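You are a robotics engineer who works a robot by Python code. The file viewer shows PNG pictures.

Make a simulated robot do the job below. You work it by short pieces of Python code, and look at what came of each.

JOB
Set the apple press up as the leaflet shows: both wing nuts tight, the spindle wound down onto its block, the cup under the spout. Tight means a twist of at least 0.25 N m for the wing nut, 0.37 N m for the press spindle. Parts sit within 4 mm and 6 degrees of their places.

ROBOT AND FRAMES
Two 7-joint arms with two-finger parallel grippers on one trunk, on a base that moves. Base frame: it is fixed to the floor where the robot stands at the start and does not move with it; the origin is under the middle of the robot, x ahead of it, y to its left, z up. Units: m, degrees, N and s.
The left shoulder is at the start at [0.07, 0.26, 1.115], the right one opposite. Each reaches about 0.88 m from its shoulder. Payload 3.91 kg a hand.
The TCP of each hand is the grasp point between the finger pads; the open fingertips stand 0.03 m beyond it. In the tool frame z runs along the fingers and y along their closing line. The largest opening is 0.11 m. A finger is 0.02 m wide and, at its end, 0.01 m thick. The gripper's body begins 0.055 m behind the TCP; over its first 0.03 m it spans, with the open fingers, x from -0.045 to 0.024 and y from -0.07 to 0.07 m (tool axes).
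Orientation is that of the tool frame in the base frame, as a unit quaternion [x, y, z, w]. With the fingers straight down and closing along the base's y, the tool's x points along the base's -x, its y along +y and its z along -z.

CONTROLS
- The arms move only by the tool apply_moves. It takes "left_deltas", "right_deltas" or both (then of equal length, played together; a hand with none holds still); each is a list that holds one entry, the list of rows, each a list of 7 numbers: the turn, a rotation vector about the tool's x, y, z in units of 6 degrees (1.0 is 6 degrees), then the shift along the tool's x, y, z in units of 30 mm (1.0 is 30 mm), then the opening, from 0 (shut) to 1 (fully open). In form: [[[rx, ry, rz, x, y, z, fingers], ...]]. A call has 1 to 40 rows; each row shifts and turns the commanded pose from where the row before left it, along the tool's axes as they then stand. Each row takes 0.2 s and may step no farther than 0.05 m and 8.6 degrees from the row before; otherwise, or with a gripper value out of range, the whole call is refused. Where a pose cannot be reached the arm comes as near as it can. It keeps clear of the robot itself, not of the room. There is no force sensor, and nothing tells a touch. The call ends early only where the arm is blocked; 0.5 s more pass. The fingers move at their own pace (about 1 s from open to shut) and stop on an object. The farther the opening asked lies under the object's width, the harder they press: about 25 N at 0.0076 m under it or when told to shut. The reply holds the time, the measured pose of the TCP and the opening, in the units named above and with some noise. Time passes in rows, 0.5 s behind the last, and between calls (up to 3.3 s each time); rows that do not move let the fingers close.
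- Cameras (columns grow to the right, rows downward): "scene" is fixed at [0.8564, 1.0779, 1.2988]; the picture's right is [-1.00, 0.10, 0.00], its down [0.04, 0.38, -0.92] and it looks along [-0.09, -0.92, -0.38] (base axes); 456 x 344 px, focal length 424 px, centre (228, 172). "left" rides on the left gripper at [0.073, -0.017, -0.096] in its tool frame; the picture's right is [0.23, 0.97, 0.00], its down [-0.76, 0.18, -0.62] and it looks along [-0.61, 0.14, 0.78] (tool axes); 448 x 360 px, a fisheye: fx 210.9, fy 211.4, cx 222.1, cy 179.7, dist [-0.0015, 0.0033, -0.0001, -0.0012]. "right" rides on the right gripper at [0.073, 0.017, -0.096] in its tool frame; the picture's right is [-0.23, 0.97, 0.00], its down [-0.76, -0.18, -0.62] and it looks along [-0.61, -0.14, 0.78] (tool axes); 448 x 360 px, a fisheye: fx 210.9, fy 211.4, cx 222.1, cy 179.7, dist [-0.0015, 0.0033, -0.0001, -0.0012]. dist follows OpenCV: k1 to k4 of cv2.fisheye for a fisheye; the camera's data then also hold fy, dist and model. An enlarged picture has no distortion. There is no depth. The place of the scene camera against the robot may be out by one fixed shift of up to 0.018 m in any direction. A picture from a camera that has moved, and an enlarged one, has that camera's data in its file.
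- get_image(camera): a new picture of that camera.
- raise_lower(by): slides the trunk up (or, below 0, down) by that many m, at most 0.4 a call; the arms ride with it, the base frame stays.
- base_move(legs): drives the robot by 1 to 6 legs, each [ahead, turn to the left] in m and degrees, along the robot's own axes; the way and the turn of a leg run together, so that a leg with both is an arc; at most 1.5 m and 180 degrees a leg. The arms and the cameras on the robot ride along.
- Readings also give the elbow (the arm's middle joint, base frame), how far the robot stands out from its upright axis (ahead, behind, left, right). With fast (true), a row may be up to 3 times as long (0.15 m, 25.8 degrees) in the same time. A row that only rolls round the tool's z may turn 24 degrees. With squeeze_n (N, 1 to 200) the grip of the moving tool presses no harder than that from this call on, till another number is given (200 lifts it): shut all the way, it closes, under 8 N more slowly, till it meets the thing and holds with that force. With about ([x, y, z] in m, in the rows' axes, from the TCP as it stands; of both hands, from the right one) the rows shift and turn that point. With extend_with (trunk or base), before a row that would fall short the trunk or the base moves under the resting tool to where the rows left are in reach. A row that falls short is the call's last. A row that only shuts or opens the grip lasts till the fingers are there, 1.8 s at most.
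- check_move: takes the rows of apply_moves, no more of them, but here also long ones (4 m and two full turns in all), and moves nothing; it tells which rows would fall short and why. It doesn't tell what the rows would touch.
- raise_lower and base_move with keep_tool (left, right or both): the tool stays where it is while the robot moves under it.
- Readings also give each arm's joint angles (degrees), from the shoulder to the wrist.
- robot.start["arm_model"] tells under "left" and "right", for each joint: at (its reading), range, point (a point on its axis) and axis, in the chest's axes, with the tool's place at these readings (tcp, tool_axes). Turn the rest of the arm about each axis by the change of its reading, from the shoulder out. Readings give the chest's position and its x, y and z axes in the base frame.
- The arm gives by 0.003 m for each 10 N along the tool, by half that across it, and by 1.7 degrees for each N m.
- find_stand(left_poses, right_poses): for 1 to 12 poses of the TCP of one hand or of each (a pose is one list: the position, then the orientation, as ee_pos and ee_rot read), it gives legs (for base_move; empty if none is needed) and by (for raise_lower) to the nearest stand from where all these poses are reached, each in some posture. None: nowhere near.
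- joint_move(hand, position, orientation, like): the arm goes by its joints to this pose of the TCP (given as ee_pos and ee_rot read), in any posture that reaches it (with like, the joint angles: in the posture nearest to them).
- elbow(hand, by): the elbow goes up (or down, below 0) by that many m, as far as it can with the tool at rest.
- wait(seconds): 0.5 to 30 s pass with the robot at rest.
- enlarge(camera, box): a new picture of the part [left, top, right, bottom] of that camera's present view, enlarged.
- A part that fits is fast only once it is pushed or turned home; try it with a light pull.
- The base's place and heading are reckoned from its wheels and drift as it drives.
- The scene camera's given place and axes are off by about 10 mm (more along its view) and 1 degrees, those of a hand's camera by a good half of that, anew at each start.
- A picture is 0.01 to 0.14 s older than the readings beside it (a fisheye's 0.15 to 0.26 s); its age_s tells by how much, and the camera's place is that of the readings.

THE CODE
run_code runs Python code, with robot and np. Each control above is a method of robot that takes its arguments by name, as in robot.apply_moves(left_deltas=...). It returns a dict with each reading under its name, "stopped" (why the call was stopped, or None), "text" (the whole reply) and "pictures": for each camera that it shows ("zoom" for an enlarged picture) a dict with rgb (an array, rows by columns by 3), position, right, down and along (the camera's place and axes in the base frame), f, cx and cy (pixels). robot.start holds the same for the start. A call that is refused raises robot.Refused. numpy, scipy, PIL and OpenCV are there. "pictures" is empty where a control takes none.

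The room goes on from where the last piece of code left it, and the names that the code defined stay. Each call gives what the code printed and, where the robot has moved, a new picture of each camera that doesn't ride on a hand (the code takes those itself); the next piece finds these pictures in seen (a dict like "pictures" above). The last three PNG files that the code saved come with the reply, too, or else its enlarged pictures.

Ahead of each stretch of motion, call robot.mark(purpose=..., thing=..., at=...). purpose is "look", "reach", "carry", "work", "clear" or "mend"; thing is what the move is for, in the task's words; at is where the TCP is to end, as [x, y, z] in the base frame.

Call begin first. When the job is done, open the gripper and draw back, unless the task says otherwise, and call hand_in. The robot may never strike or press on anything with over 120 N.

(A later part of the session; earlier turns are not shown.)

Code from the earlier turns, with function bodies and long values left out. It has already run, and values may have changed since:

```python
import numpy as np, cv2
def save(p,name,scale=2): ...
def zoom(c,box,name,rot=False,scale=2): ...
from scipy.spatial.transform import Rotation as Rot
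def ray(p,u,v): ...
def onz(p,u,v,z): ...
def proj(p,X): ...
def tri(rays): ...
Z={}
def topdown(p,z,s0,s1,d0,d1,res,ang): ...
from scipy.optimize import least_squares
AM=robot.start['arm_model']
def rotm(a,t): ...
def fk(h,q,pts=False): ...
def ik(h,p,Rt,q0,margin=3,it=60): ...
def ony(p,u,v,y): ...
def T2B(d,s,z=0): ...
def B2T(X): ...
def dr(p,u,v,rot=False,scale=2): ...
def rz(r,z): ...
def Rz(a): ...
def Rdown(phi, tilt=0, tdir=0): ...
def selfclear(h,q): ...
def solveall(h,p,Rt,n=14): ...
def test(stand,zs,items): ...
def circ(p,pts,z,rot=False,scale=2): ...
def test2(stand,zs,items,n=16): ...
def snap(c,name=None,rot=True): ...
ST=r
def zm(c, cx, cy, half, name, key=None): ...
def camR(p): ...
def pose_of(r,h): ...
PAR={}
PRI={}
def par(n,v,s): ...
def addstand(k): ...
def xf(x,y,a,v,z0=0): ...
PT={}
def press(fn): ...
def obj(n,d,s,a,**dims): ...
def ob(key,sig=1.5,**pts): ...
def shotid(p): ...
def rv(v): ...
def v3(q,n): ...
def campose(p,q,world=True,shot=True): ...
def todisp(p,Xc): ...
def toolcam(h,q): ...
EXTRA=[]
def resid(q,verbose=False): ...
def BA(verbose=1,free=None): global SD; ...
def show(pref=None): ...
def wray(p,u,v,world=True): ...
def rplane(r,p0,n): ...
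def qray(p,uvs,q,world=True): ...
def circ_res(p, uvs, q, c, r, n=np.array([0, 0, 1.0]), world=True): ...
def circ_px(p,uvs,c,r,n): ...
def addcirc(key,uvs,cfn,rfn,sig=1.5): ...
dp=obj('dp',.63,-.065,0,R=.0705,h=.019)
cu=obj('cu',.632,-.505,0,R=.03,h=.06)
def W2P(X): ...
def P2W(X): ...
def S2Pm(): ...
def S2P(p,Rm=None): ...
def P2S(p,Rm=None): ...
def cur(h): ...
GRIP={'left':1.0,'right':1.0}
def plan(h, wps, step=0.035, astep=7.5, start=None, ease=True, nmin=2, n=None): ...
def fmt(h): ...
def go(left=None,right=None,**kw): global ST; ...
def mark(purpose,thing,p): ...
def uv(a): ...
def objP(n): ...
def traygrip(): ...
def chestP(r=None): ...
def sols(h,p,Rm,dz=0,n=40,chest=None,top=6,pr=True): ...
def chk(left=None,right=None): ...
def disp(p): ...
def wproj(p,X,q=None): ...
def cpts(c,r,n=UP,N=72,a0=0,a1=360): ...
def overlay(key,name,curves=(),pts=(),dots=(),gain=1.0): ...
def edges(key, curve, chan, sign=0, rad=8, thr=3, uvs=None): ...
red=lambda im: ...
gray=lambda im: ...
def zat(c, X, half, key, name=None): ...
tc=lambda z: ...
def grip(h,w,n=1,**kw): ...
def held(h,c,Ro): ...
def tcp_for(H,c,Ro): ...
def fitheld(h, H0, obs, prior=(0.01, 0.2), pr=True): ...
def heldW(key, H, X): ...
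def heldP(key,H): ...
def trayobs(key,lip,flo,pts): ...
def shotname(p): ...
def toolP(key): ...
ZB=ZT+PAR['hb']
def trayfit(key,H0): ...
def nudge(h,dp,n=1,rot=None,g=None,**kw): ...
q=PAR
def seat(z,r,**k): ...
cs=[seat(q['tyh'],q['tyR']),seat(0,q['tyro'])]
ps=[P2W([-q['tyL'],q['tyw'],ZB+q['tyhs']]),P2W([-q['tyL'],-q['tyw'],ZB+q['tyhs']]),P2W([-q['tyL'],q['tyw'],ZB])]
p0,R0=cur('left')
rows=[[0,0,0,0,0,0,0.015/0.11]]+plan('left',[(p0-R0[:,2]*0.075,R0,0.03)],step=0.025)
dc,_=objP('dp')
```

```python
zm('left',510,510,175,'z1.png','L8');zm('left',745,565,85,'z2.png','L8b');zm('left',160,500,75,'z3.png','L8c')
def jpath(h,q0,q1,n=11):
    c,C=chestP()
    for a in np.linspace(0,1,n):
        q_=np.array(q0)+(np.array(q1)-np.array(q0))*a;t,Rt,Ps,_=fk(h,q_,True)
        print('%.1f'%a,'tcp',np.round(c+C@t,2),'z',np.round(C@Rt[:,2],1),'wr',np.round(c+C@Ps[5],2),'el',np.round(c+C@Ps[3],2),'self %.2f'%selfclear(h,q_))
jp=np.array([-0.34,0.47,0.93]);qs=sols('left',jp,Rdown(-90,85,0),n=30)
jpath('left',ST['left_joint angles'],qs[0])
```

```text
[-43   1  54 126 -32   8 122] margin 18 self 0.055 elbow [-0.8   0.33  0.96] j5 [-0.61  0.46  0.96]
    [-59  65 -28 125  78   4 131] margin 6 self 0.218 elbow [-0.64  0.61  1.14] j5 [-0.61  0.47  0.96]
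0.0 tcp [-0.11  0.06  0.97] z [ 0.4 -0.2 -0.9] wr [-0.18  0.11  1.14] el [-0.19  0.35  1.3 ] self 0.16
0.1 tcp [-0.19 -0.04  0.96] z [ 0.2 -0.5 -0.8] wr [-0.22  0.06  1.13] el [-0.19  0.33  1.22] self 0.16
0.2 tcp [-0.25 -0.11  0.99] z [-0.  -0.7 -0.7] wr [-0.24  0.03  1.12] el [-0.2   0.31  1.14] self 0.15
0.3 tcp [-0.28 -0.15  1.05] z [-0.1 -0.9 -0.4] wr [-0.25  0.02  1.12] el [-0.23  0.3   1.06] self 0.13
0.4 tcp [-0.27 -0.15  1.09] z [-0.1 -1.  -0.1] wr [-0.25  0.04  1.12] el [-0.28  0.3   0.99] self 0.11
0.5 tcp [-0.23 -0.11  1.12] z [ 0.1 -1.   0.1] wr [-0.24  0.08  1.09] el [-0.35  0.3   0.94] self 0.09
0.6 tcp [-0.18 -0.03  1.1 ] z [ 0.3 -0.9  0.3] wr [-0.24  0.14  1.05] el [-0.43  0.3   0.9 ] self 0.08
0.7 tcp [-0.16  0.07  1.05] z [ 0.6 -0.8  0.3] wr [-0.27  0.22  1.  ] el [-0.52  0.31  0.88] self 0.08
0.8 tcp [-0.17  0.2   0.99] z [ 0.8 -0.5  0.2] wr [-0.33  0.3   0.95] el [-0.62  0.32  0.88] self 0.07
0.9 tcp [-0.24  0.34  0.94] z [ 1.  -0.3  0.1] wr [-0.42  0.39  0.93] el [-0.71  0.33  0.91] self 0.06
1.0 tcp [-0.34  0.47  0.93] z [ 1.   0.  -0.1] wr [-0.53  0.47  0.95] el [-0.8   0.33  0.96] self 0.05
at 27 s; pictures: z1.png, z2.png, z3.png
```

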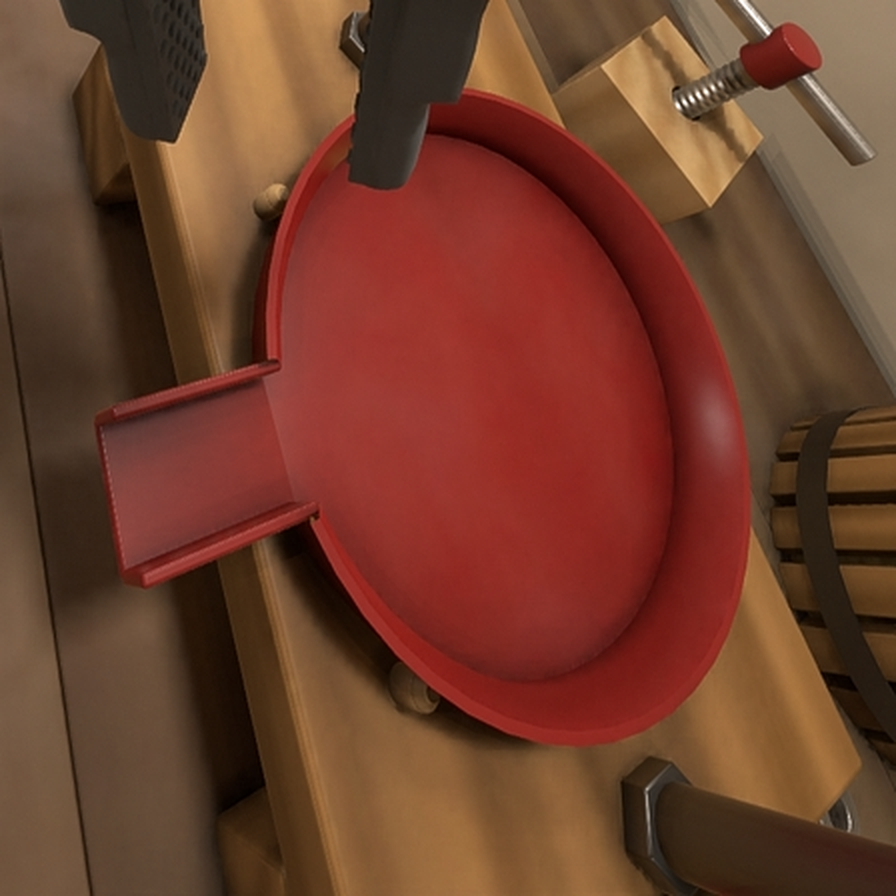

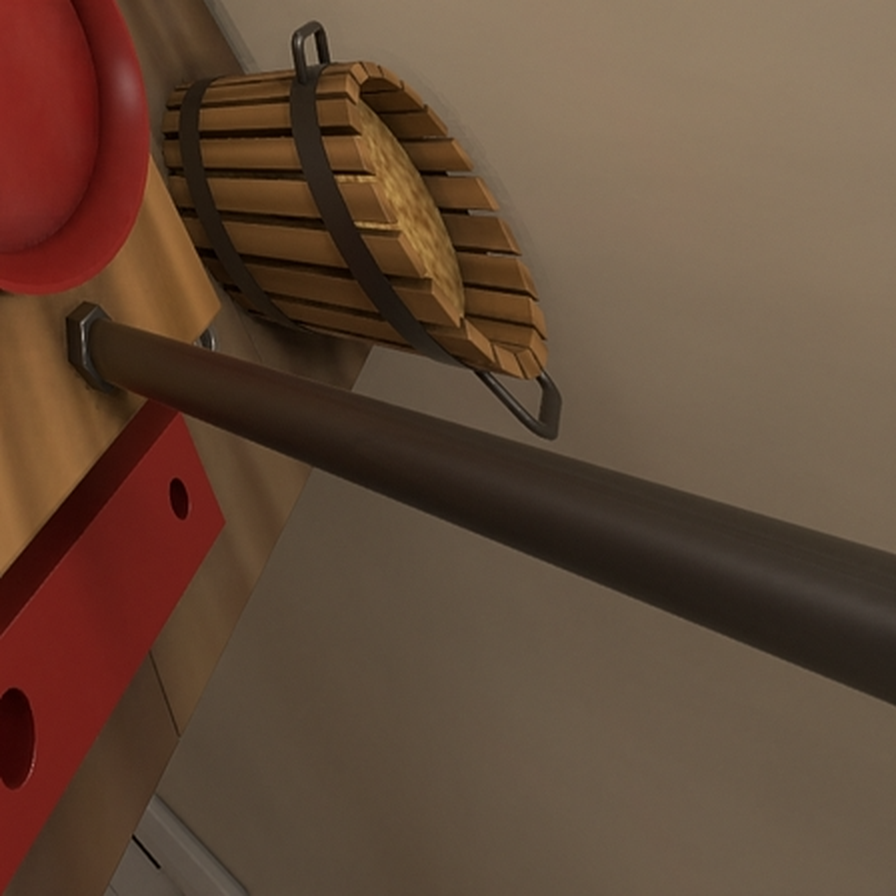

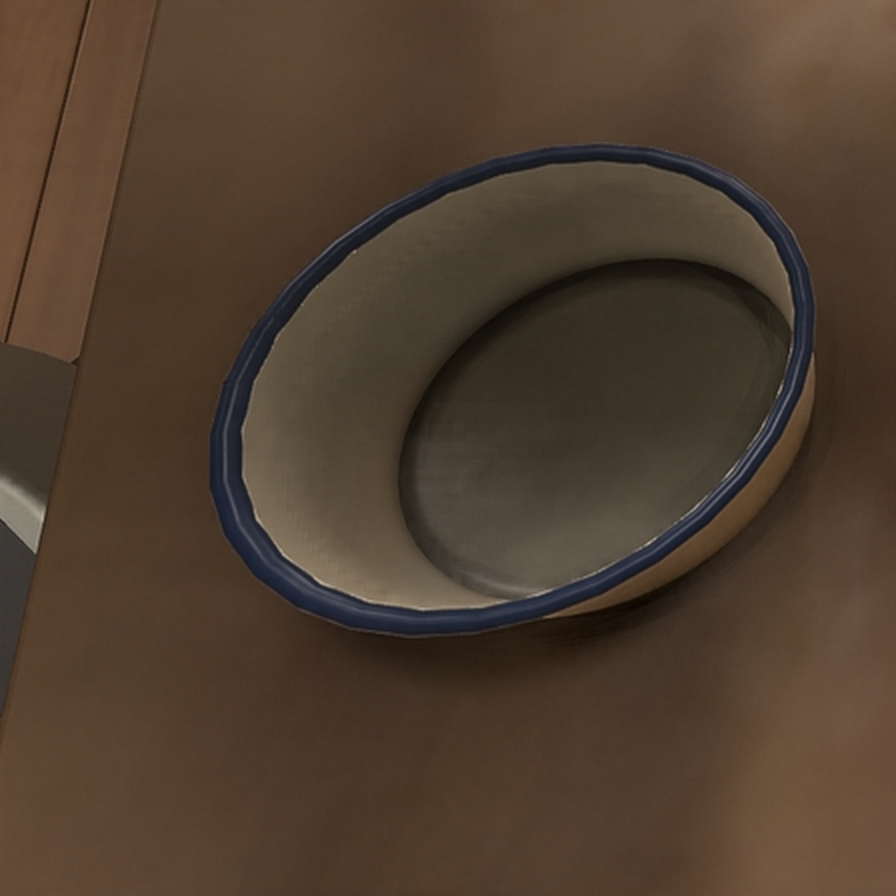

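```python
def optpath(h,q0,q1,pen,N=10,wt=300,init=None):
    c,C=chestP();q0=np.array(q0,float);q1=np.array(q1,float);rg=np.array(AM[h]['range'])
    X0=np.linspace(q0,q1,N+2)[1:-1] if init is None else init
    W=np.array([1.5,1.5,1,1.2,.8,.8,.5])
    def f(x):
        Q=np.vstack([q0,x.reshape(N,7),q1]);F=[fk(h,q_,True) for q_ in Q];T_=np.array([c+C@f_[0] for f_ in F])
        o=[(np.diff(Q,axis=0)*W).ravel(),wt*np.diff(T_,axis=0).ravel(),2*np.maximum(0,15-np.minimum(Q-rg[:,0],rg[:,1]-Q))[1:-1].ravel()]
        o.append(np.ravel([pen(T_[i],C@F[i][1],c+F[i][2]@C.T) for i in range(1,N+1)]))
        return np.concatenate(o)
    s=least_squares(f,X0.ravel(),max_nfev=25);return np.vstack([q0,s.x.reshape(N,7),q1])
def q2wps(h,Q,g=None,pr=True):
    c,C=chestP();w=[]
    for q_ in Q[1:]:
        t,Rt,Ps,_=fk(h,q_,True);w.append((c+C@t,C@Rt,g))
        if pr: print(np.round(q_).astype(int),'tcp',np.round(c+C@t,2),'z',np.round(C@Rt[:,2],1),'el',np.round(c+C@Ps[3],2),'self %.2f'%selfclear(h,q_))
    return w
pen=lambda t,Rm,Ps:[1000*max(0,0.95-t[2]),1000*max(0,t[0]+0.14)]
Q=optpath('left',ST['left_joint angles'],[-45,12,35,125,-8,10,125],pen,wt=500)
w=q2wps('left',Q,0.03)
dpre=dc+[-0.135,0,0.018]
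rows=plan('left',w+[(dpre,Rdown(-90,90,0),0.03)],astep=8);print(len(rows),np.abs(np.array(rows)[:,:3]).max())
chk(left=rows)
```

```text
[ 85  37 -92 115 -65 -18 -99] tcp [-0.13  0.08  0.96] z [ 0.2 -0.3 -0.9] el [-0.21  0.4   1.22] self 0.18
[ 70  44 -72 115 -69 -15 -77] tcp [-0.14  0.1   0.96] z [ 0.2 -0.5 -0.9] el [-0.25  0.45  1.16] self 0.19
[ 53  48 -52 115 -69 -12 -55] tcp [-0.15  0.13  0.95] z [ 0.2 -0.6 -0.8] el [-0.29  0.48  1.1 ] self 0.19
[ 37  50 -33 116 -69  -8 -32] tcp [-0.15  0.15  0.95] z [ 0.2 -0.7 -0.7] el [-0.34  0.51  1.06] self 0.19
[ 20  50 -15 117 -67  -4 -10] tcp [-0.16  0.18  0.95] z [ 0.2 -0.8 -0.6] el [-0.4   0.52  1.03] self 0.19
[  4  47   2 117 -62   0  13] tcp [-0.17  0.22  0.95] z [ 0.3 -0.8 -0.5] el [-0.46  0.53  1.  ] self 0.19
[-11  42  16 119 -55   5  35] tcp [-0.18  0.25  0.95] z [ 0.5 -0.8 -0.3] el [-0.54  0.52  0.97] self 0.18
[-24  35  26 120 -44   8  58] tcp [-0.2   0.3   0.95] z [ 0.7 -0.7 -0.2] el [-0.62  0.5   0.96] self 0.16
[-33  26  31 122 -32  10  80] tcp [-0.23  0.35  0.95] z [ 0.8 -0.5 -0. ] el [-0.69  0.47  0.96] self 0.14
[-40  19  34 124 -20  11 103] tcp [-0.26  0.4   0.95] z [ 1.  -0.3  0. ] el [-0.74  0.43  0.96] self 0.11
[-45  12  35 125  -8  10 125] tcp [-0.29  0.45  0.95] z [ 1.  -0.   0.1] el [-0.78  0.4   0.97] self 0.09
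52 1.2828729474119631
Traceback (most recent call last):
  File "code46", line 23, in <module>
    chk(left=rows)
    ~~~^^^^^^^^^^^
  File "code29", line 6, in chk
    r=robot.check_move(**a);print('CHK',r['text']);return 'short' not in r['text']
Refused: the rows must be a list of 1 to 40 entries
at 27 s; pictures: none, as the robot has not moved
```

```python
qm=np.array([-13,44,16,122,-52,7,45.])
jpath('left',ST['left_joint angles'],qm)
def jm(h,qt=None,p=None,Rm=None,like=None):
    global ST
    if qt is not None:
        c,C=chestP();t,Rt=fk(h,qt);p,Rm,like=c+C@t,C@Rt,qt
    ps,Rs=P2S(p,Rm)
    r=robot.joint_move(hand=h,position=[float(x) for x in ps],orientation=[float(x) for x in Rot.from_matrix(Rs).as_quat()],like=[float(x) for x in like]);ST=r
    print(fmt(h));print('t',r['time'],'stopped',r['stopped'],'chest z',r['chest position'][2]);return r
```

```text
0.0 tcp [-0.11  0.06  0.97] z [ 0.4 -0.2 -0.9] wr [-0.18  0.11  1.14] el [-0.19  0.35  1.3 ] self 0.16
0.1 tcp [-0.15  0.01  0.96] z [ 0.2 -0.4 -0.9] wr [-0.2   0.09  1.13] el [-0.19  0.35  1.23] self 0.17
0.2 tcp [-0.19 -0.02  0.96] z [ 0.1 -0.6 -0.8] wr [-0.21  0.09  1.11] el [-0.2   0.37  1.18] self 0.17
0.3 tcp [-0.21 -0.04  0.97] z [ 0.  -0.7 -0.7] wr [-0.21  0.1   1.1 ] el [-0.23  0.38  1.12] self 0.16
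0.4 tcp [-0.22 -0.04  0.98] z [-0.  -0.8 -0.6] wr [-0.21  0.12  1.09] el [-0.26  0.4   1.07] self 0.16
0.5 tcp [-0.21 -0.02  0.99] z [-0.  -0.9 -0.5] wr [-0.21  0.15  1.08] el [-0.29  0.42  1.03] self 0.16
0.6 tcp [-0.2   0.01  0.99] z [ 0.1 -0.9 -0.4] wr [-0.21  0.19  1.06] el [-0.34  0.44  1.  ] self 0.16
0.7 tcp [-0.19  0.06  0.98] z [ 0.2 -0.9 -0.3] wr [-0.22  0.24  1.04] el [-0.39  0.46  0.98] self 0.16
0.8 tcp [-0.19  0.12  0.98] z [ 0.3 -0.9 -0.3] wr [-0.24  0.29  1.03] el [-0.44  0.48  0.97] self 0.17
0.9 tcp [-0.19  0.18  0.97] z [ 0.4 -0.9 -0.3] wr [-0.26  0.35  1.02] el [-0.49  0.51  0.97] self 0.18
1.0 tcp [-0.2   0.25  0.97] z [ 0.5 -0.8 -0.3] wr [-0.29  0.41  1.02] el [-0.54  0.53  0.98] self 0.18
at 27 s; pictures: none, as the robot has not moved
```

```python
mark('reach','drain plate',dc+[-0.08,0,0.017])
jm('left',qm)
w=q2wps('left',np.array([qm,[-26,34,26,122,-42,8,68],[-37,23,32,122,-26,11,97]]),0.03)
dpre=dc+[-0.135,0,0.018]
rows=plan('left',w+[(dc+[-0.135,-0.02,0.10],Rdown(-90,90,-3),0.03),(dpre,Rdown(-90,90,0),0.03)],astep=8);print(len(rows))
chk(left=rows)
```

```text
left: P[-0.1982  0.2455  0.9663] z[ 0.465 -0.843 -0.272] xaz 109.4 open 0.0304 q [-13.9, 46.8, 13.3, 122.1, -47.6, 7.4, 45.6] elbow [-0.541  0.542  0.997]
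t 31.4 stopped None chest z 1.2502
[-26  34  26 122 -42   8  68] tcp [-0.21  0.3   0.95] z [ 0.7 -0.7 -0.1] el [-0.63  0.5   0.96] self 0.16
[-37  23  32 122 -26  11  97] tcp [-0.24  0.37  0.94] z [ 0.9 -0.4 -0. ] el [-0.72  0.45  0.96] self 0.13
20
CHK every row is in reach
at 31 s; pictures: scene
```

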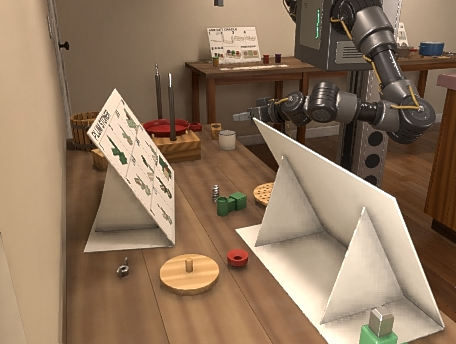

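```python
for key,uv_ in [('a',(100,797)),('a',(800,793)),('L1front',(10,627)),('L1front',(880,695)),('L8c',(80,360))]:
    print(W2P(rz(wray(key,*uv_),PAR['zt'])))
go(left=rows);print(dpre)
pl=snap('left','l.png')
```

```text
[-0.2691  0.5915  0.7998]
[-0.2698  0.3928  0.7998]
[-0.2699  0.1015  0.7998]
[-0.27   -0.2431  0.7998]
[-0.2693  0.0783  0.7998]
left: P[-0.3298  0.4981  0.8166] z[1.    0.001 0.005] xaz -89.9 open 0.0304 q [-37.9, 5.8, 42.9, 98.4, -23.6, 28.4, 108.9] elbow [-0.759  0.354  0.94 ]
t 35.9 stopped None chest z 1.2502
[-0.331   0.498   0.8178]
at 36 s; pictures: scene, l.png
```

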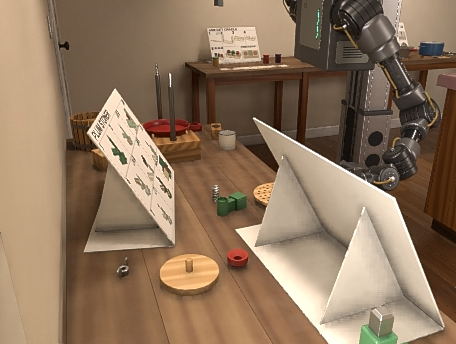

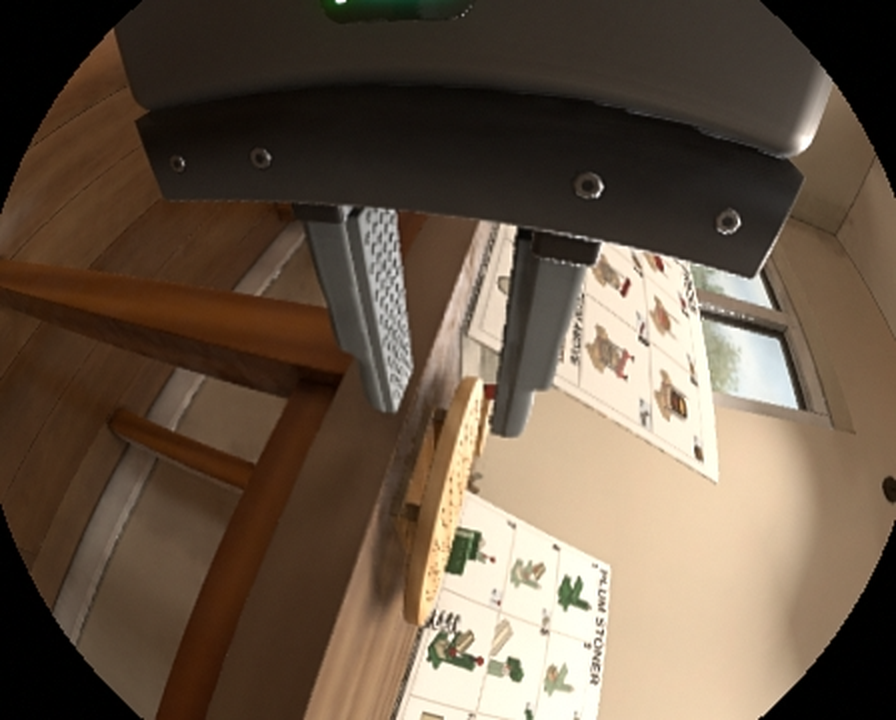

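```python
zm('left',440,500,140,'z1.png','L9');zm('left',445,440,65,'z2.png','L9a');zm('left',415,560,65,'z3.png','L9b')
```

```text
at 36 s; pictures: z1.png, z2.png, z3.png
```

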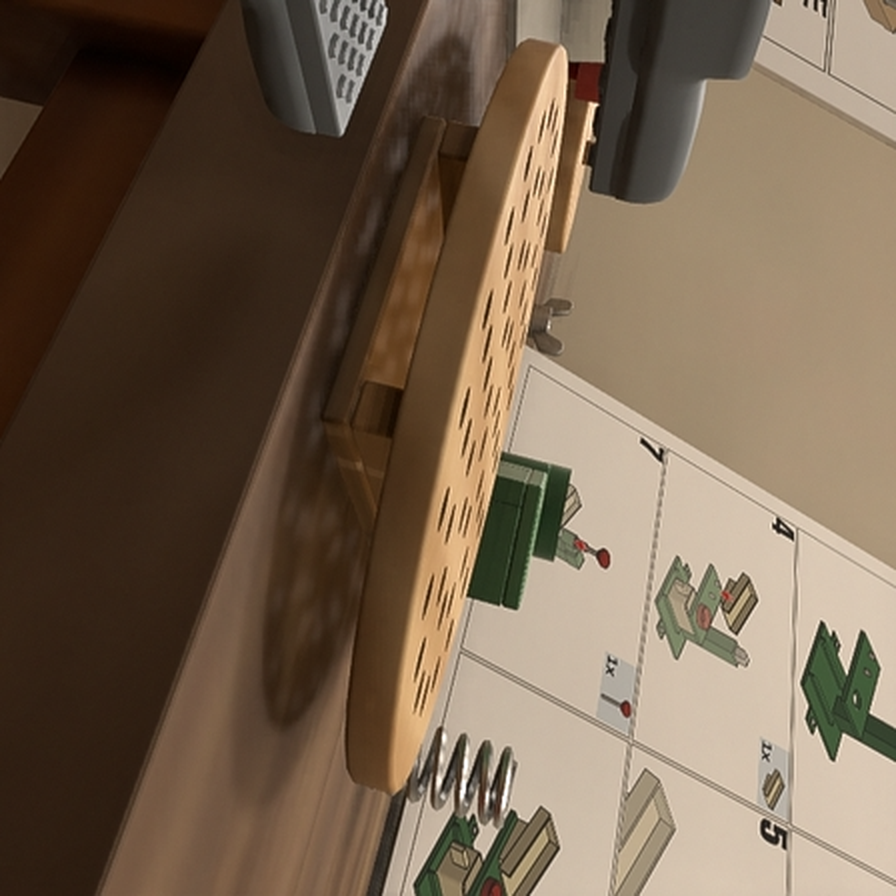

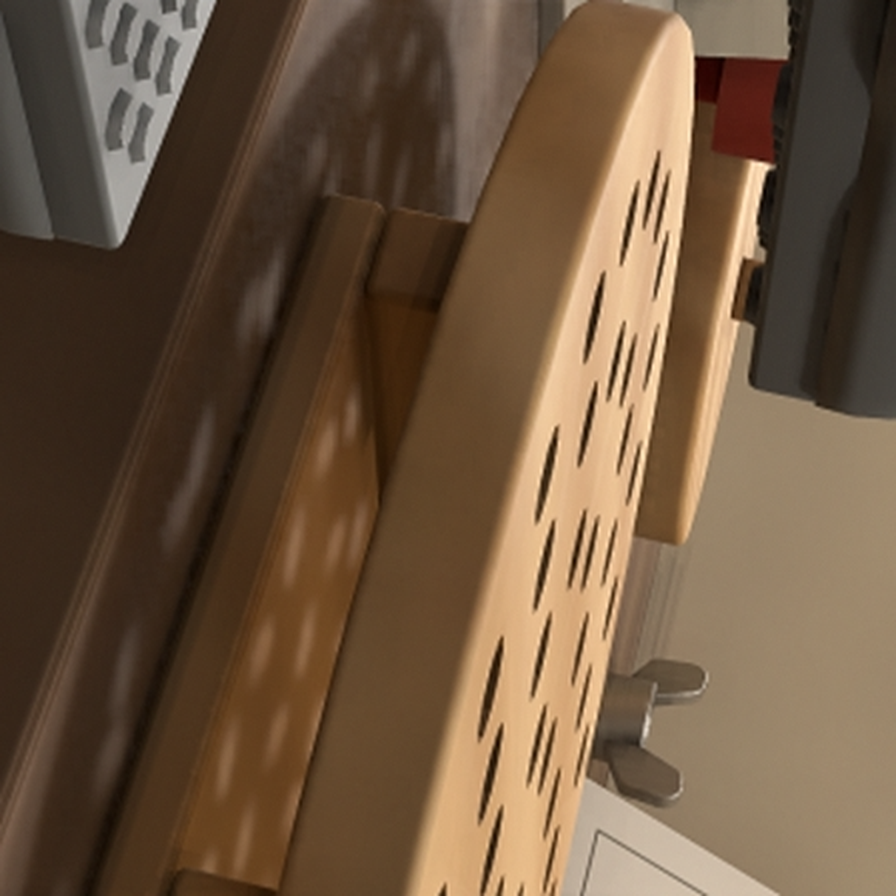

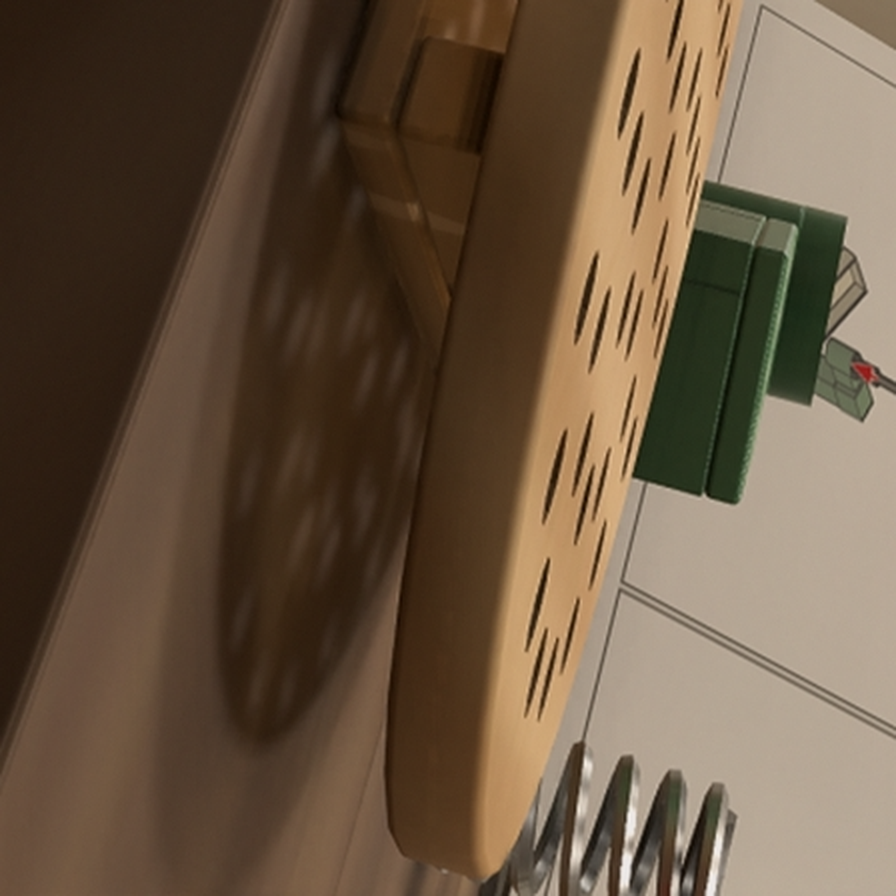

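```python
par('dpb',.013,.01)
addcirc('L9',[(503,62),(479,125),(454,200),(432,275),(410,360),(388,460),(370,555),(356,650),(347,740)],dp(lambda q:(0,0,q['dpb'])),lambda q:q['dpR'],2)
addcirc('L9',[(566,90),(559,160),(545,245),(525,345),(501,455),(470,590),(443,700)],dp(lambda q:(0,0,q['dph'])),lambda q:q['dpR'],2)
addcirc('L9a',[(620,130),(560,290),(500,490),(460,660),(425,830)],dp(lambda q:(0,0,q['dph'])),lambda q:q['dpR'],4)
addcirc('L9a',[(520,95),(470,215),(420,365),(350,620),(290,860)],dp(lambda q:(0,0,q['dpb'])),lambda q:q['dpR'],3)
def line_res(p,uvs,q,A,B):
    t,Rc=campose(p,q);H,W=p['rgb'].shape[:2];n=np.cross((np.array(A)-t)@Rc,(np.array(B)-t)@Rc);n/=np.hypot(n[0],n[1])
    a=np.array(uvs,float)/2
    if p['cam']!='scene':a=np.array([W,H])-a
    return 2*(np.c_[a[:,0]-p['cx'],a[:,1]-p['cy'],np.full(len(a),p['f'])]@n)
def addline(key,uvs,fA,fB,sig=1.5):
    shotname(Z[key]);EXTRA.append(lambda q:line_res(Z[key],uvs,q,fA(q),fB(q))/sig)
par('ex',-.27,.01);par('ea',0,.01)
eA=press(lambda q:(q['ex'],0,-q['hb']));eB=press(lambda q:(q['ex']+q['ea']*.5,.5,-q['hb']))
addline('L9',[(424,0),(330,262),(215,580),(103,890)],eA,eB,2);addline('a',[(100,797),(800,793)],eA,eB,2);addline('L1front',[(10,627),(880,695)],eA,eB,2);addline('L8c',[(157,0),(80,360)],eA,eB,4)
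# left/right silhouettes of the disc fix its side position
addcirc('L9',[(556,42),(395,793)],dp(lambda q:(0,0,q['dph']-.001)),lambda q:q['dpR'],2)
# seated tray
t2=obj('t2',0.835,-.552,1.5,z=.068)
for n_,v_ in (('t2x',PAR['px']),('t2y',PAR['py'])): PAR[n_]=PRI[n_]=v_
addcirc('L8',[(480,90),(560,127),(640,200),(700,290),(738,390),(751,490),(738,600),(700,685),(640,733),(570,746),(490,728),(420,681),(365,612),(330,555),(272,280),(290,195),(330,135)],t2(lambda q:(0,0,q['t2z']+q['tyh'])),lambda q:q['tyR'],2.5)
addcirc('S8',[(28,248),(100,195),(200,168),(300,159),(450,167),(540,189),(100,292),(200,308),(300,311),(450,294),(520,271)],t2(lambda q:(0,0,q['t2z']+q['tyh'])),lambda q:q['tyR'],2.5)
addcirc('S8',[(100,349),(200,371),(300,374),(450,357),(500,340)],t2(lambda q:(0,0,q['t2z'])),lambda q:q['tyro'],2.5)
for n_,sy,zz in (('s2L',1,1),('s2R',-1,1),('s2Lb',1,0),('s2Rb',-1,0)): PT[n_]=t2(lambda q,sy=sy,zz=zz:(-q['tyL'],sy*q['tyw'],q['t2z']+zz*q['tyhs']))
ob('L8',sig=2.5,s2L=(110,406),s2Lb=(94,416),s2R=(145,588),s2Rb=(123,583),pinFL=(281,198),pinFR=(431,698),BR=(861,766),hoBL=(665,16),hoBR=(763,139),hoFR=(712,207),hoFL=(600,65),cap=(801,46),fiR=(217,814),foL=(72,94),fiL=(97,203))
ob('S8',sig=2.5,s2R=(656,200),s2L=(685,230),s2Lb=(686,276))
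addcirc('L8c',[(209,470),(235,370),(300,270),(430,186),(600,143),(720,168),(790,235),(816,320),(300,607),(420,637),(540,617)],cu(lambda q:(0,0,q['cuh'])),lambda q:q['cuR'],5)
BA();show(('dp','e','zt','hb','t2','left','cu','f'))
for n in ('t2','dp','cu'): print(n,objP(n))
print('tool',toolP('L9'),cur('left')[0])
ZT=PAR['zt']
for nm,uv_,z in [('bFR',(323,417),0),('bFL',(424,116),0),('bR2',(371,532),0)]: print(nm,W2P(rz(wray('L9',*uv_),ZT+z)))
```

```text
p bkFL [ 5.2 -0.4]
L2sp spL [0.6 8. ]
rms 0.726924343857756
left_t0 -2.0±0.2; left_r0 -0.7±1.6; left_t1 -7.5±0.4; left_r1 11.6±1.2; left_t2 6.1±0.9; left_r2 -10.3±1.3; zt 796.7±0.8; hb 67.9±0.3; fx 84.1±0.3; fyo 129.8±0.2; fyi 85.9±0.2; fw 9.5±0.1; fo 54.7±0.4; fz 30.1±0.5; dpx 632.4±1.2; dpy 81.2±1.0; dpa 226.9±500.0; dpR 70.0±0.2; dph 21.3±0.3; cux 735.8±1.1; cuy -352.0±1.0; cua 226.9±500.0; cuR 31.0±0.1; cuh 57.0±0.4; dpb 14.2±0.2; ex -270.4±0.5; ea 0.8±1.7; t2x 947.0±1.3; t2y -353.1±1.2; t2a 244.9±3.7; t2z 69.4±0.3
t2 (array([-0.0004, -0.0004,  0.7967]), np.float64(-0.45006626044026954))
dp (array([-0.1964,  0.4988,  0.7967]), np.float64(-1.4809537968024784))
cu (array([-0.2046,  0.0535,  0.7967]), np.float64(-1.4809537968024769))
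tool (array([-0.3298,  0.4979,  0.8161]), array([[ 0.0021,  0.0005,  1.    ],
       [-1.    ,  0.0022,  0.0021],
       [-0.0022, -1.    ,  0.0005]])) [-0.3303  0.4983  0.8166]
bFR [-0.2424  0.4711  0.7967]
bFL [-0.2424  0.5285  0.7967]
bR2 [-0.1616  0.4728  0.7967]
at 36 s; pictures: none, as the robot has not moved
```

```python
ZT=PAR['zt'];ZB=ZT+PAR['hb'];dc,_=objP('dp');RH=Rdown(-90,90,0)
g1=np.array([-0.2768,dc[1],ZT+0.0188])
rows=plan('left',[(g1+[-0.035,0,0],RH,0.013)],start=toolP('L9'),n=4)
GRIP['left']=0.013/0.11
rows+=plan('left',[(g1,RH,0.013)],start=(g1+[-0.035,0,0],RH),n=5)
go(left=rows);print(g1)
zm('left',445,420,100,'z1.png','L10')
```

```text
left: P[-0.3001  0.4992  0.8143] z[ 1.    -0.001 -0.027] xaz -90.0 open 0.0134 q [-34.3, 7.9, 41.7, 97.9, -23.8, 22.8, 109.7] elbow [-0.738  0.365  0.928]
t 38.1 stopped None chest z 1.2504
[-0.2768  0.4988  0.8155]
at 38 s; pictures: scene, z1.png
```

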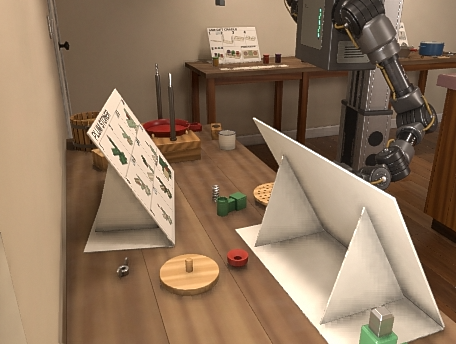

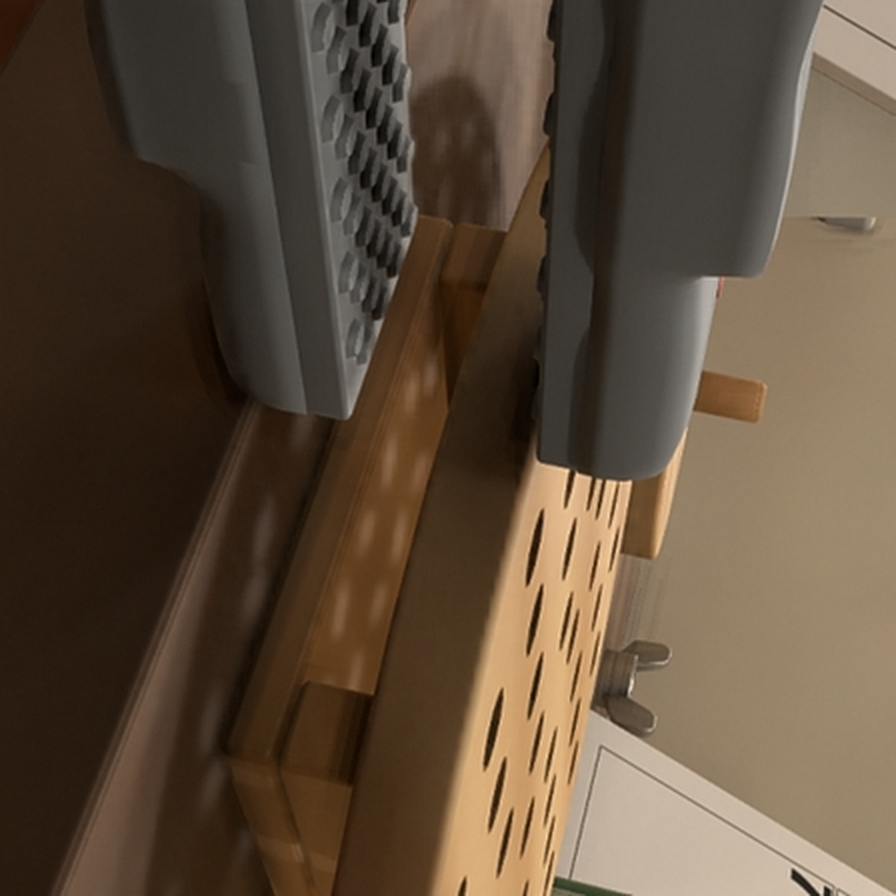

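```python
mark('mend','drain plate',[-0.305,0.499,0.816])
go(left=[[0,0,0,0,0,-0.018/0.03,GRIP['left']],[0,0,0,0,0,-0.009/0.03,GRIP['left']]])
zm('left',445,420,100,'z1.png','L11');zm('left',420,425,40,'z2.png','L11a')
```

```text
left: P[-0.3058  0.4986  0.8187] z[ 1.    -0.004  0.   ] xaz -90.2 open 0.0134 q [-35.4, 7.1, 42.4, 98.1, -23.7, 25.6, 109.4] elbow [-0.743  0.361  0.93 ]
t 39.1 stopped None chest z 1.2502
at 39 s; pictures: scene, z1.png, z2.png
```

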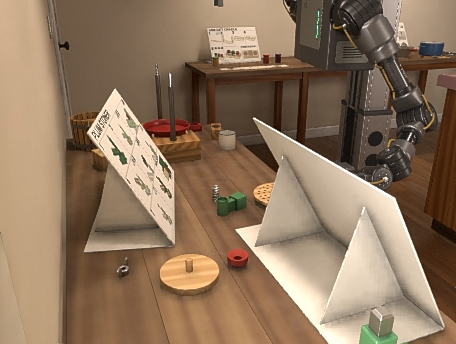

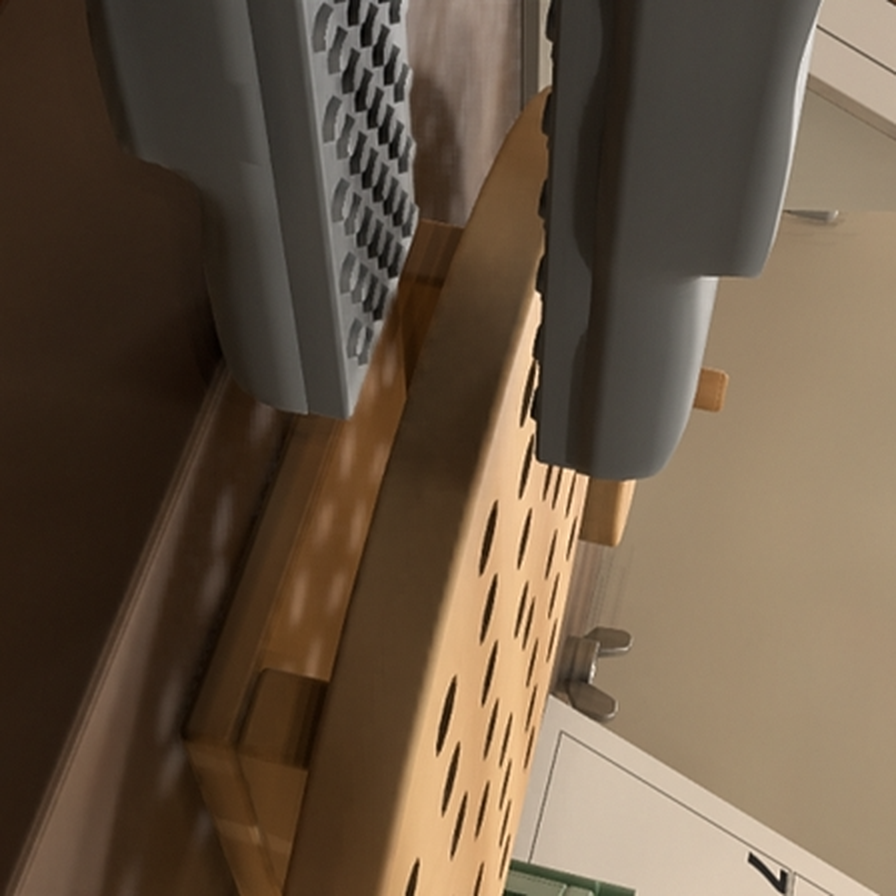

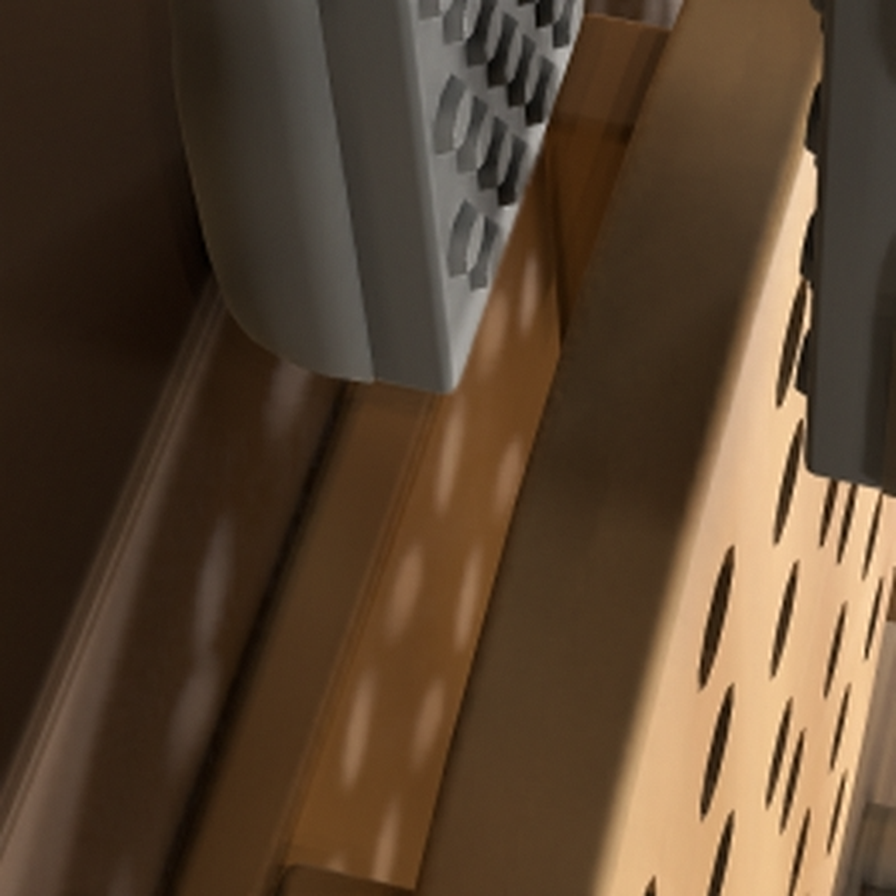

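```python
addcirc('L11',[(500,145),(455,250),(420,350),(370,530),(330,690),(290,870)],dp(lambda q:(0,0,q['dpb'])),lambda q:q['dpR'],2)
addcirc('L11',[(530,310),(490,430),(450,600),(420,770)],dp(lambda q:(0,0,q['dph'])),lambda q:q['dpR'],3)
addcirc('L11',[(585,490),(565,610),(540,740),(515,850)],dp(lambda q:(0,0,q['dph'])),lambda q:q['dpR'],2)
addline('L11',[(228,368),(135,570),(3,860)],eA,eB,2)
par('rx',-.2424,.01);par('ry',.4711,.01);PT['rest']=press(lambda q:(q['rx'],q['ry'],-q['hb']));ob('L9',rest=(323,417));ob('L11',rest=(186,738));ob('L10',rest=(226,752))
addline('L10',[(252,405),(150,645),(55,880)],eA,eB,2)
addcirc('L10',[(520,205),(480,325),(440,450),(395,630),(345,850)],dp(lambda q:(0,0,q['dpb'])),lambda q:q['dpR'],2)
BA();show(('dp','e','zt','r','left'));ZT=PAR['zt']
for k in('L9','L10','L11'): 
    p_,R_=toolP(k);print(k,p_-[0,0,ZT],np.round(R_[:,2],4),np.round(R_[:,0],4))
def tray_(key,u,v):
    p=Z[key];t,Rc=toolcam(p['cam'],PAR);H,W=p['rgb'].shape[:2];d=Rc@np.array([(W-u/2-p['cx'])/p['f'],(H-v/2-p['cy'])/p['f'],1]);return t,d/np.linalg.norm(d)
for nm,uv_ in [('low pad tip',(350,418)),('low pad back',(305,413)),('low out',(247,398)),('low out2',(222,340)),('low out3',(203,240)),('low step',(137,158)),('up pad tip',(538,460)),('up out',(665,470)),('up out2',(695,380)),('up out3',(715,280)),('up step',(765,275))]:
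    print(nm,np.round(rplane(tray_('L11',*uv_),[0.0105,0,0],[1,0,0])*1000,1),np.round(rplane(tray_('L11',*uv_),[0.007,0,0],[1,0,0])*1000,1))
```

```text
p bkFL [ 5.1 -0.4]
L11 rest [-0.4 -4. ]
rms 0.8454360617407739
left_t0 -2.0±0.2; left_r0 -1.5±1.6; left_t1 -7.4±0.4; left_r1 11.8±1.1; left_t2 5.0±0.8; left_r2 -10.1±1.2; right_t0 -0.1±0.3; right_r0 -8.7±1.6; right_t1 -7.2±0.4; right_r1 -3.1±1.8; right_t2 -2.3±0.8; right_r2 12.8±1.5; zt 797.9±0.7; dpx 631.9±1.1; dpy 81.8±1.0; dpa 226.9±500.0; dpR 70.1±0.2; dph 22.0±0.3; dpb 14.7±0.2; ex -270.3±0.5; ea 0.5±1.7; rx -241.4±1.1; ry 471.3±0.7
L9 [-0.3297  0.498   0.0197] [1.     0.0021 0.0022] [ 0.0021 -1.     -0.0032]
L10 [-0.2986  0.4989  0.0157] [ 0.9997 -0.0007 -0.0263] [-0.0004 -0.9999  0.0104]
L11 [-0.3035  0.4968  0.0198] [ 1.     -0.0041 -0.0033] [-0.0041 -1.      0.0036]
low pad tip [10.5  6.9 28. ] [ 7.   8.4 34.3]
low pad back [10.5 10.5 28.7] [ 7.  12.2 35. ]
low out [10.5 15.1 28.4] [ 7.  17.  34.7]
low out2 [10.5 16.2 20.7] [ 7.  18.2 26.6]
low out3 [10.5 16.   8.4] [ 7.  17.9 13.6]
low step [10.5 19.4  0.6] [ 7.  21.6  5.4]
up pad tip [10.5 -7.7 28.2] [ 7.  -7.  34.5]
up out [ 10.5 -17.1  25.7] [  7.  -16.9  31.8]
up out2 [ 10.5 -18.1  13.1] [  7.  -18.   18.5]
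up out3 [ 10.5 -18.3   1.4] [  7.  -18.2   6.3]
up step [ 10.5 -21.2  -0.1] [  7.  -21.3   4.7]
at 39 s; pictures: none, as the robot has not moved
```

```python
mark('reach','drain plate',[-0.277,0.498,0.817])
go(left=[[0,0,0,0,0,0.0028/0.03,GRIP['left']]]*2)
zm('left',445,420,100,'z1.png','L12')
```

```text
left: P[-0.2993  0.4991  0.8173] z[ 1.    -0.001 -0.001] xaz -90.1 open 0.0134 q [-34.6, 7.4, 42.1, 97.7, -23.6, 25.1, 109.2] elbow [-0.737  0.365  0.928]
t 39.9 stopped None chest z 1.2492
at 40 s; pictures: scene, z1.png
```

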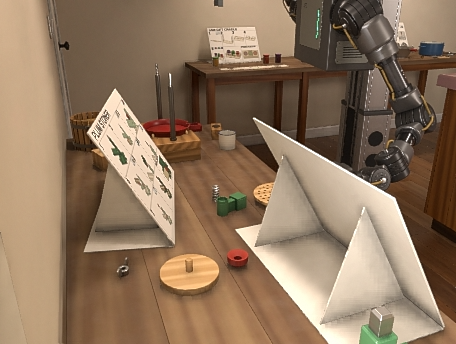

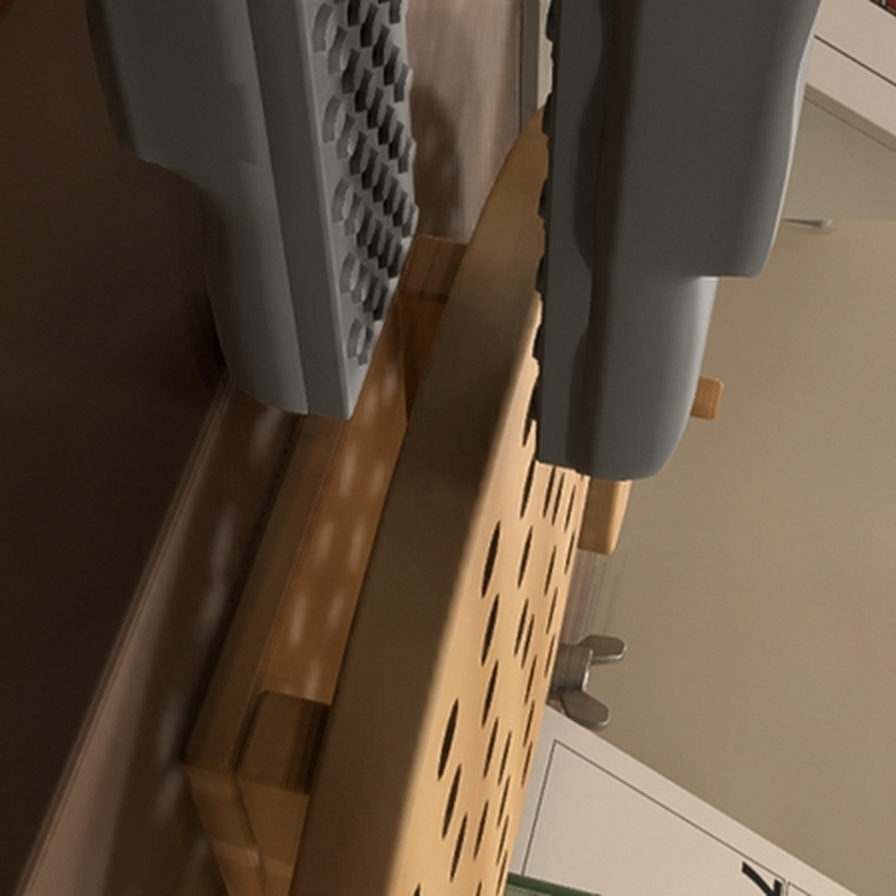

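```python
x0=cur('left')[0][0]
go(left=[[0,0,0,0,0,0.003/0.03,GRIP['left']]]*2)
if cur('left')[0][0]-x0>0.0042:
    go(left=[[0,0,0,0,0,0.005/0.03,GRIP['left']]]*3)
zm('left',445,420,100,'z1.png','L13')
```

```text
left: P[-0.294   0.4989  0.8174] z[ 1.    -0.001 -0.001] xaz -90.1 open 0.0134 q [-34.0, 7.8, 42.0, 97.6, -23.6, 24.7, 109.3] elbow [-0.738  0.363  0.928]
t 40.6 stopped None chest z 1.2492
left: P[-0.278   0.4988  0.8179] z[ 1.    -0.001 -0.001] xaz -90.1 open 0.0134 q [-32.1, 8.5, 41.4, 96.9, -23.4, 23.3, 109.1] elbow [-0.723  0.366  0.922]
t 41.5 stopped None chest z 1.2492
at 42 s; pictures: scene, z1.png
```

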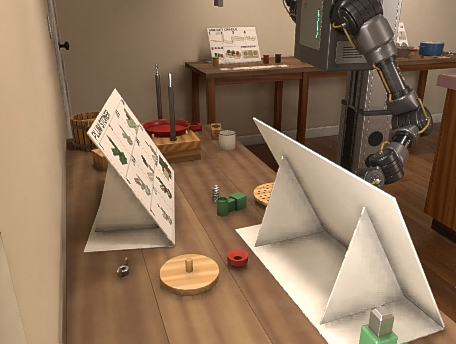

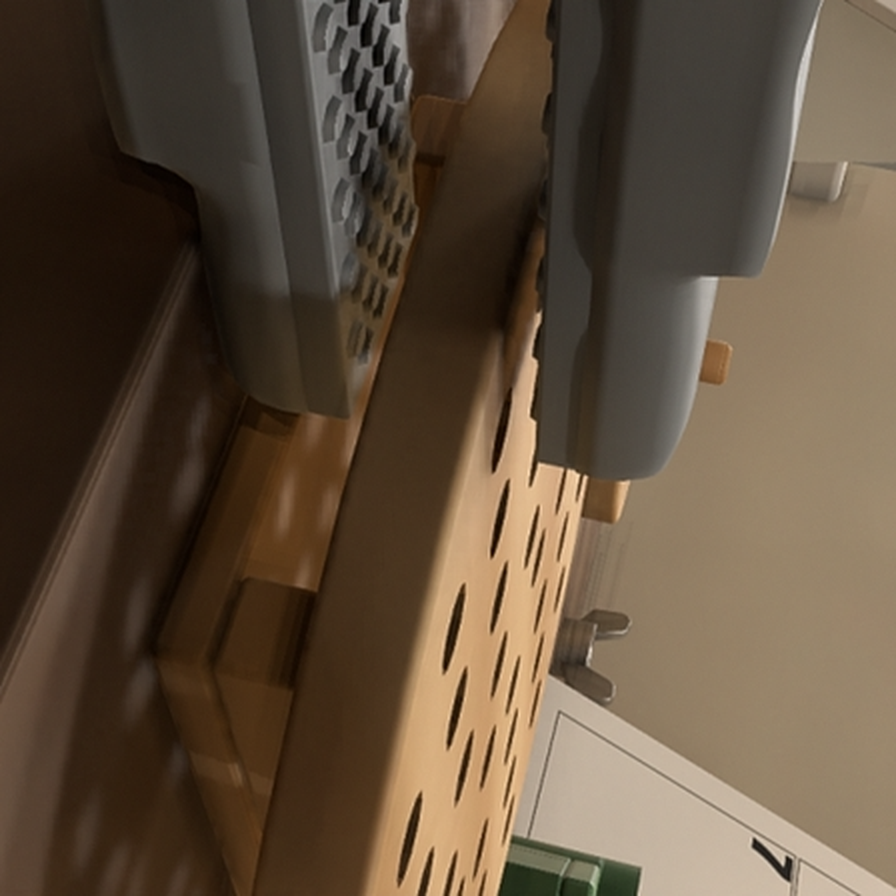

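```python
grip('left',0)
ZT=PAR['zt'];ZB=ZT+PAR['hb'];dc,_=objP('dp')
p0,R0=cur('left')
HD=(R0.T@(np.array([dc[0],dc[1],p0[2]])-p0),R0.T@np.eye(3))   # origin: middle of the disc's thickness
print(HD)
def Ry(a): return rotm([0,1,0],np.radians(a))
ZF=ZT+PAR['t2z']+0.003
wps=[tcp_for(HD,[dc[0],dc[1],ZT+0.06],np.eye(3))+(None,),tcp_for(HD,[-0.17,0.42,0.92],Rz(-8)@Ry(2))+(None,),tcp_for(HD,[-0.115,0.16,0.925],Rz(-22)@Ry(6))+(None,),tcp_for(HD,[-0.075,0.03,0.92],Rz(-12)@Ry(9))+(None,),tcp_for(HD,[-0.012,0,0.912],Rz(0)@Ry(10))+(None,)]
rows=plan('left',wps,step=0.03);print(len(rows),[np.round(w[0],3) for w in wps]);chk(left=rows)
zm('left',445,420,100,'z1.png','L14')
```

```text
left: P[-0.2782  0.4987  0.8181] z[ 1.    -0.001  0.001] xaz -90.1 open 0.0074 q [-32.1, 8.5, 41.4, 96.8, -23.3, 23.3, 109.0] elbow [-0.723  0.366  0.922]
t 42.1 stopped None chest z 1.2492
(array([-0.0005,  0.0001,  0.0817]), array([[-0.0011, -1.    ,  0.0042],
       [ 0.0014, -0.0042, -1.    ],
       [ 1.    , -0.0011,  0.0015]]))
23 [array([-0.278,  0.499,  0.858]), array([-0.251,  0.431,  0.923]), array([-0.19 ,  0.19 ,  0.934]), array([-0.154,  0.046,  0.933]), array([-0.092, -0.   ,  0.926])]
CHK every row is in reach
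at 42 s; pictures: scene, z1.png
```

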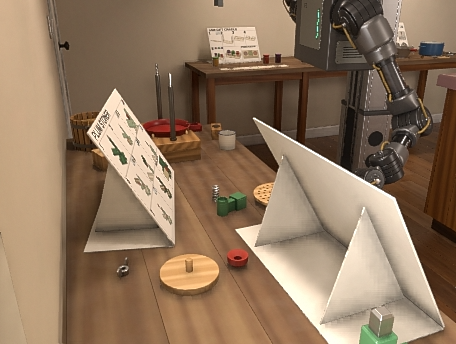

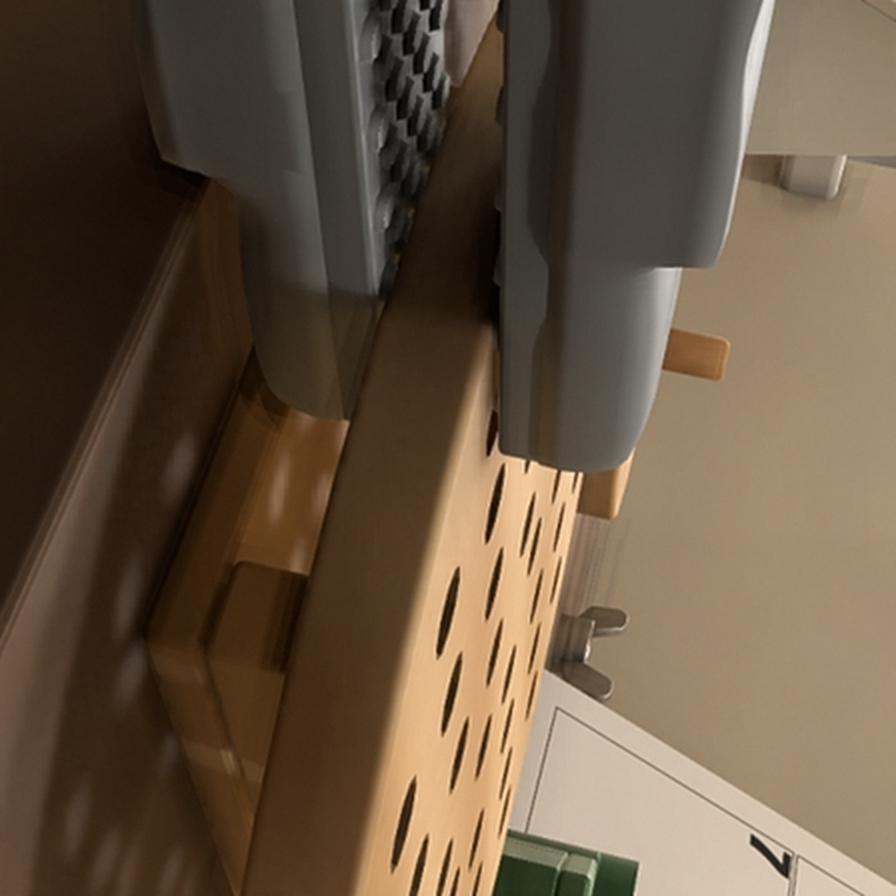

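```python
mark('carry','drain plate',[-0.081,0,ZF+0.018])
go(left=rows)
pl=snap('left','l.png');zm('left',440,470,150,'z1.png','L15');zm('scene',400,260,120,'z2.png','S15')
```

```text
left: P[-0.0919 -0.0015  0.9259] z[ 0.985 -0.001 -0.17 ] xaz -90.1 open 0.0074 q [10.0, -7.6, -43.1, 98.7, 58.9, -22.8, 72.5] elbow [-0.487  0.173  0.887]
t 48.9 stopped None chest z 1.249
at 49 s; pictures: scene, l.png, z1.png, z2.png
```

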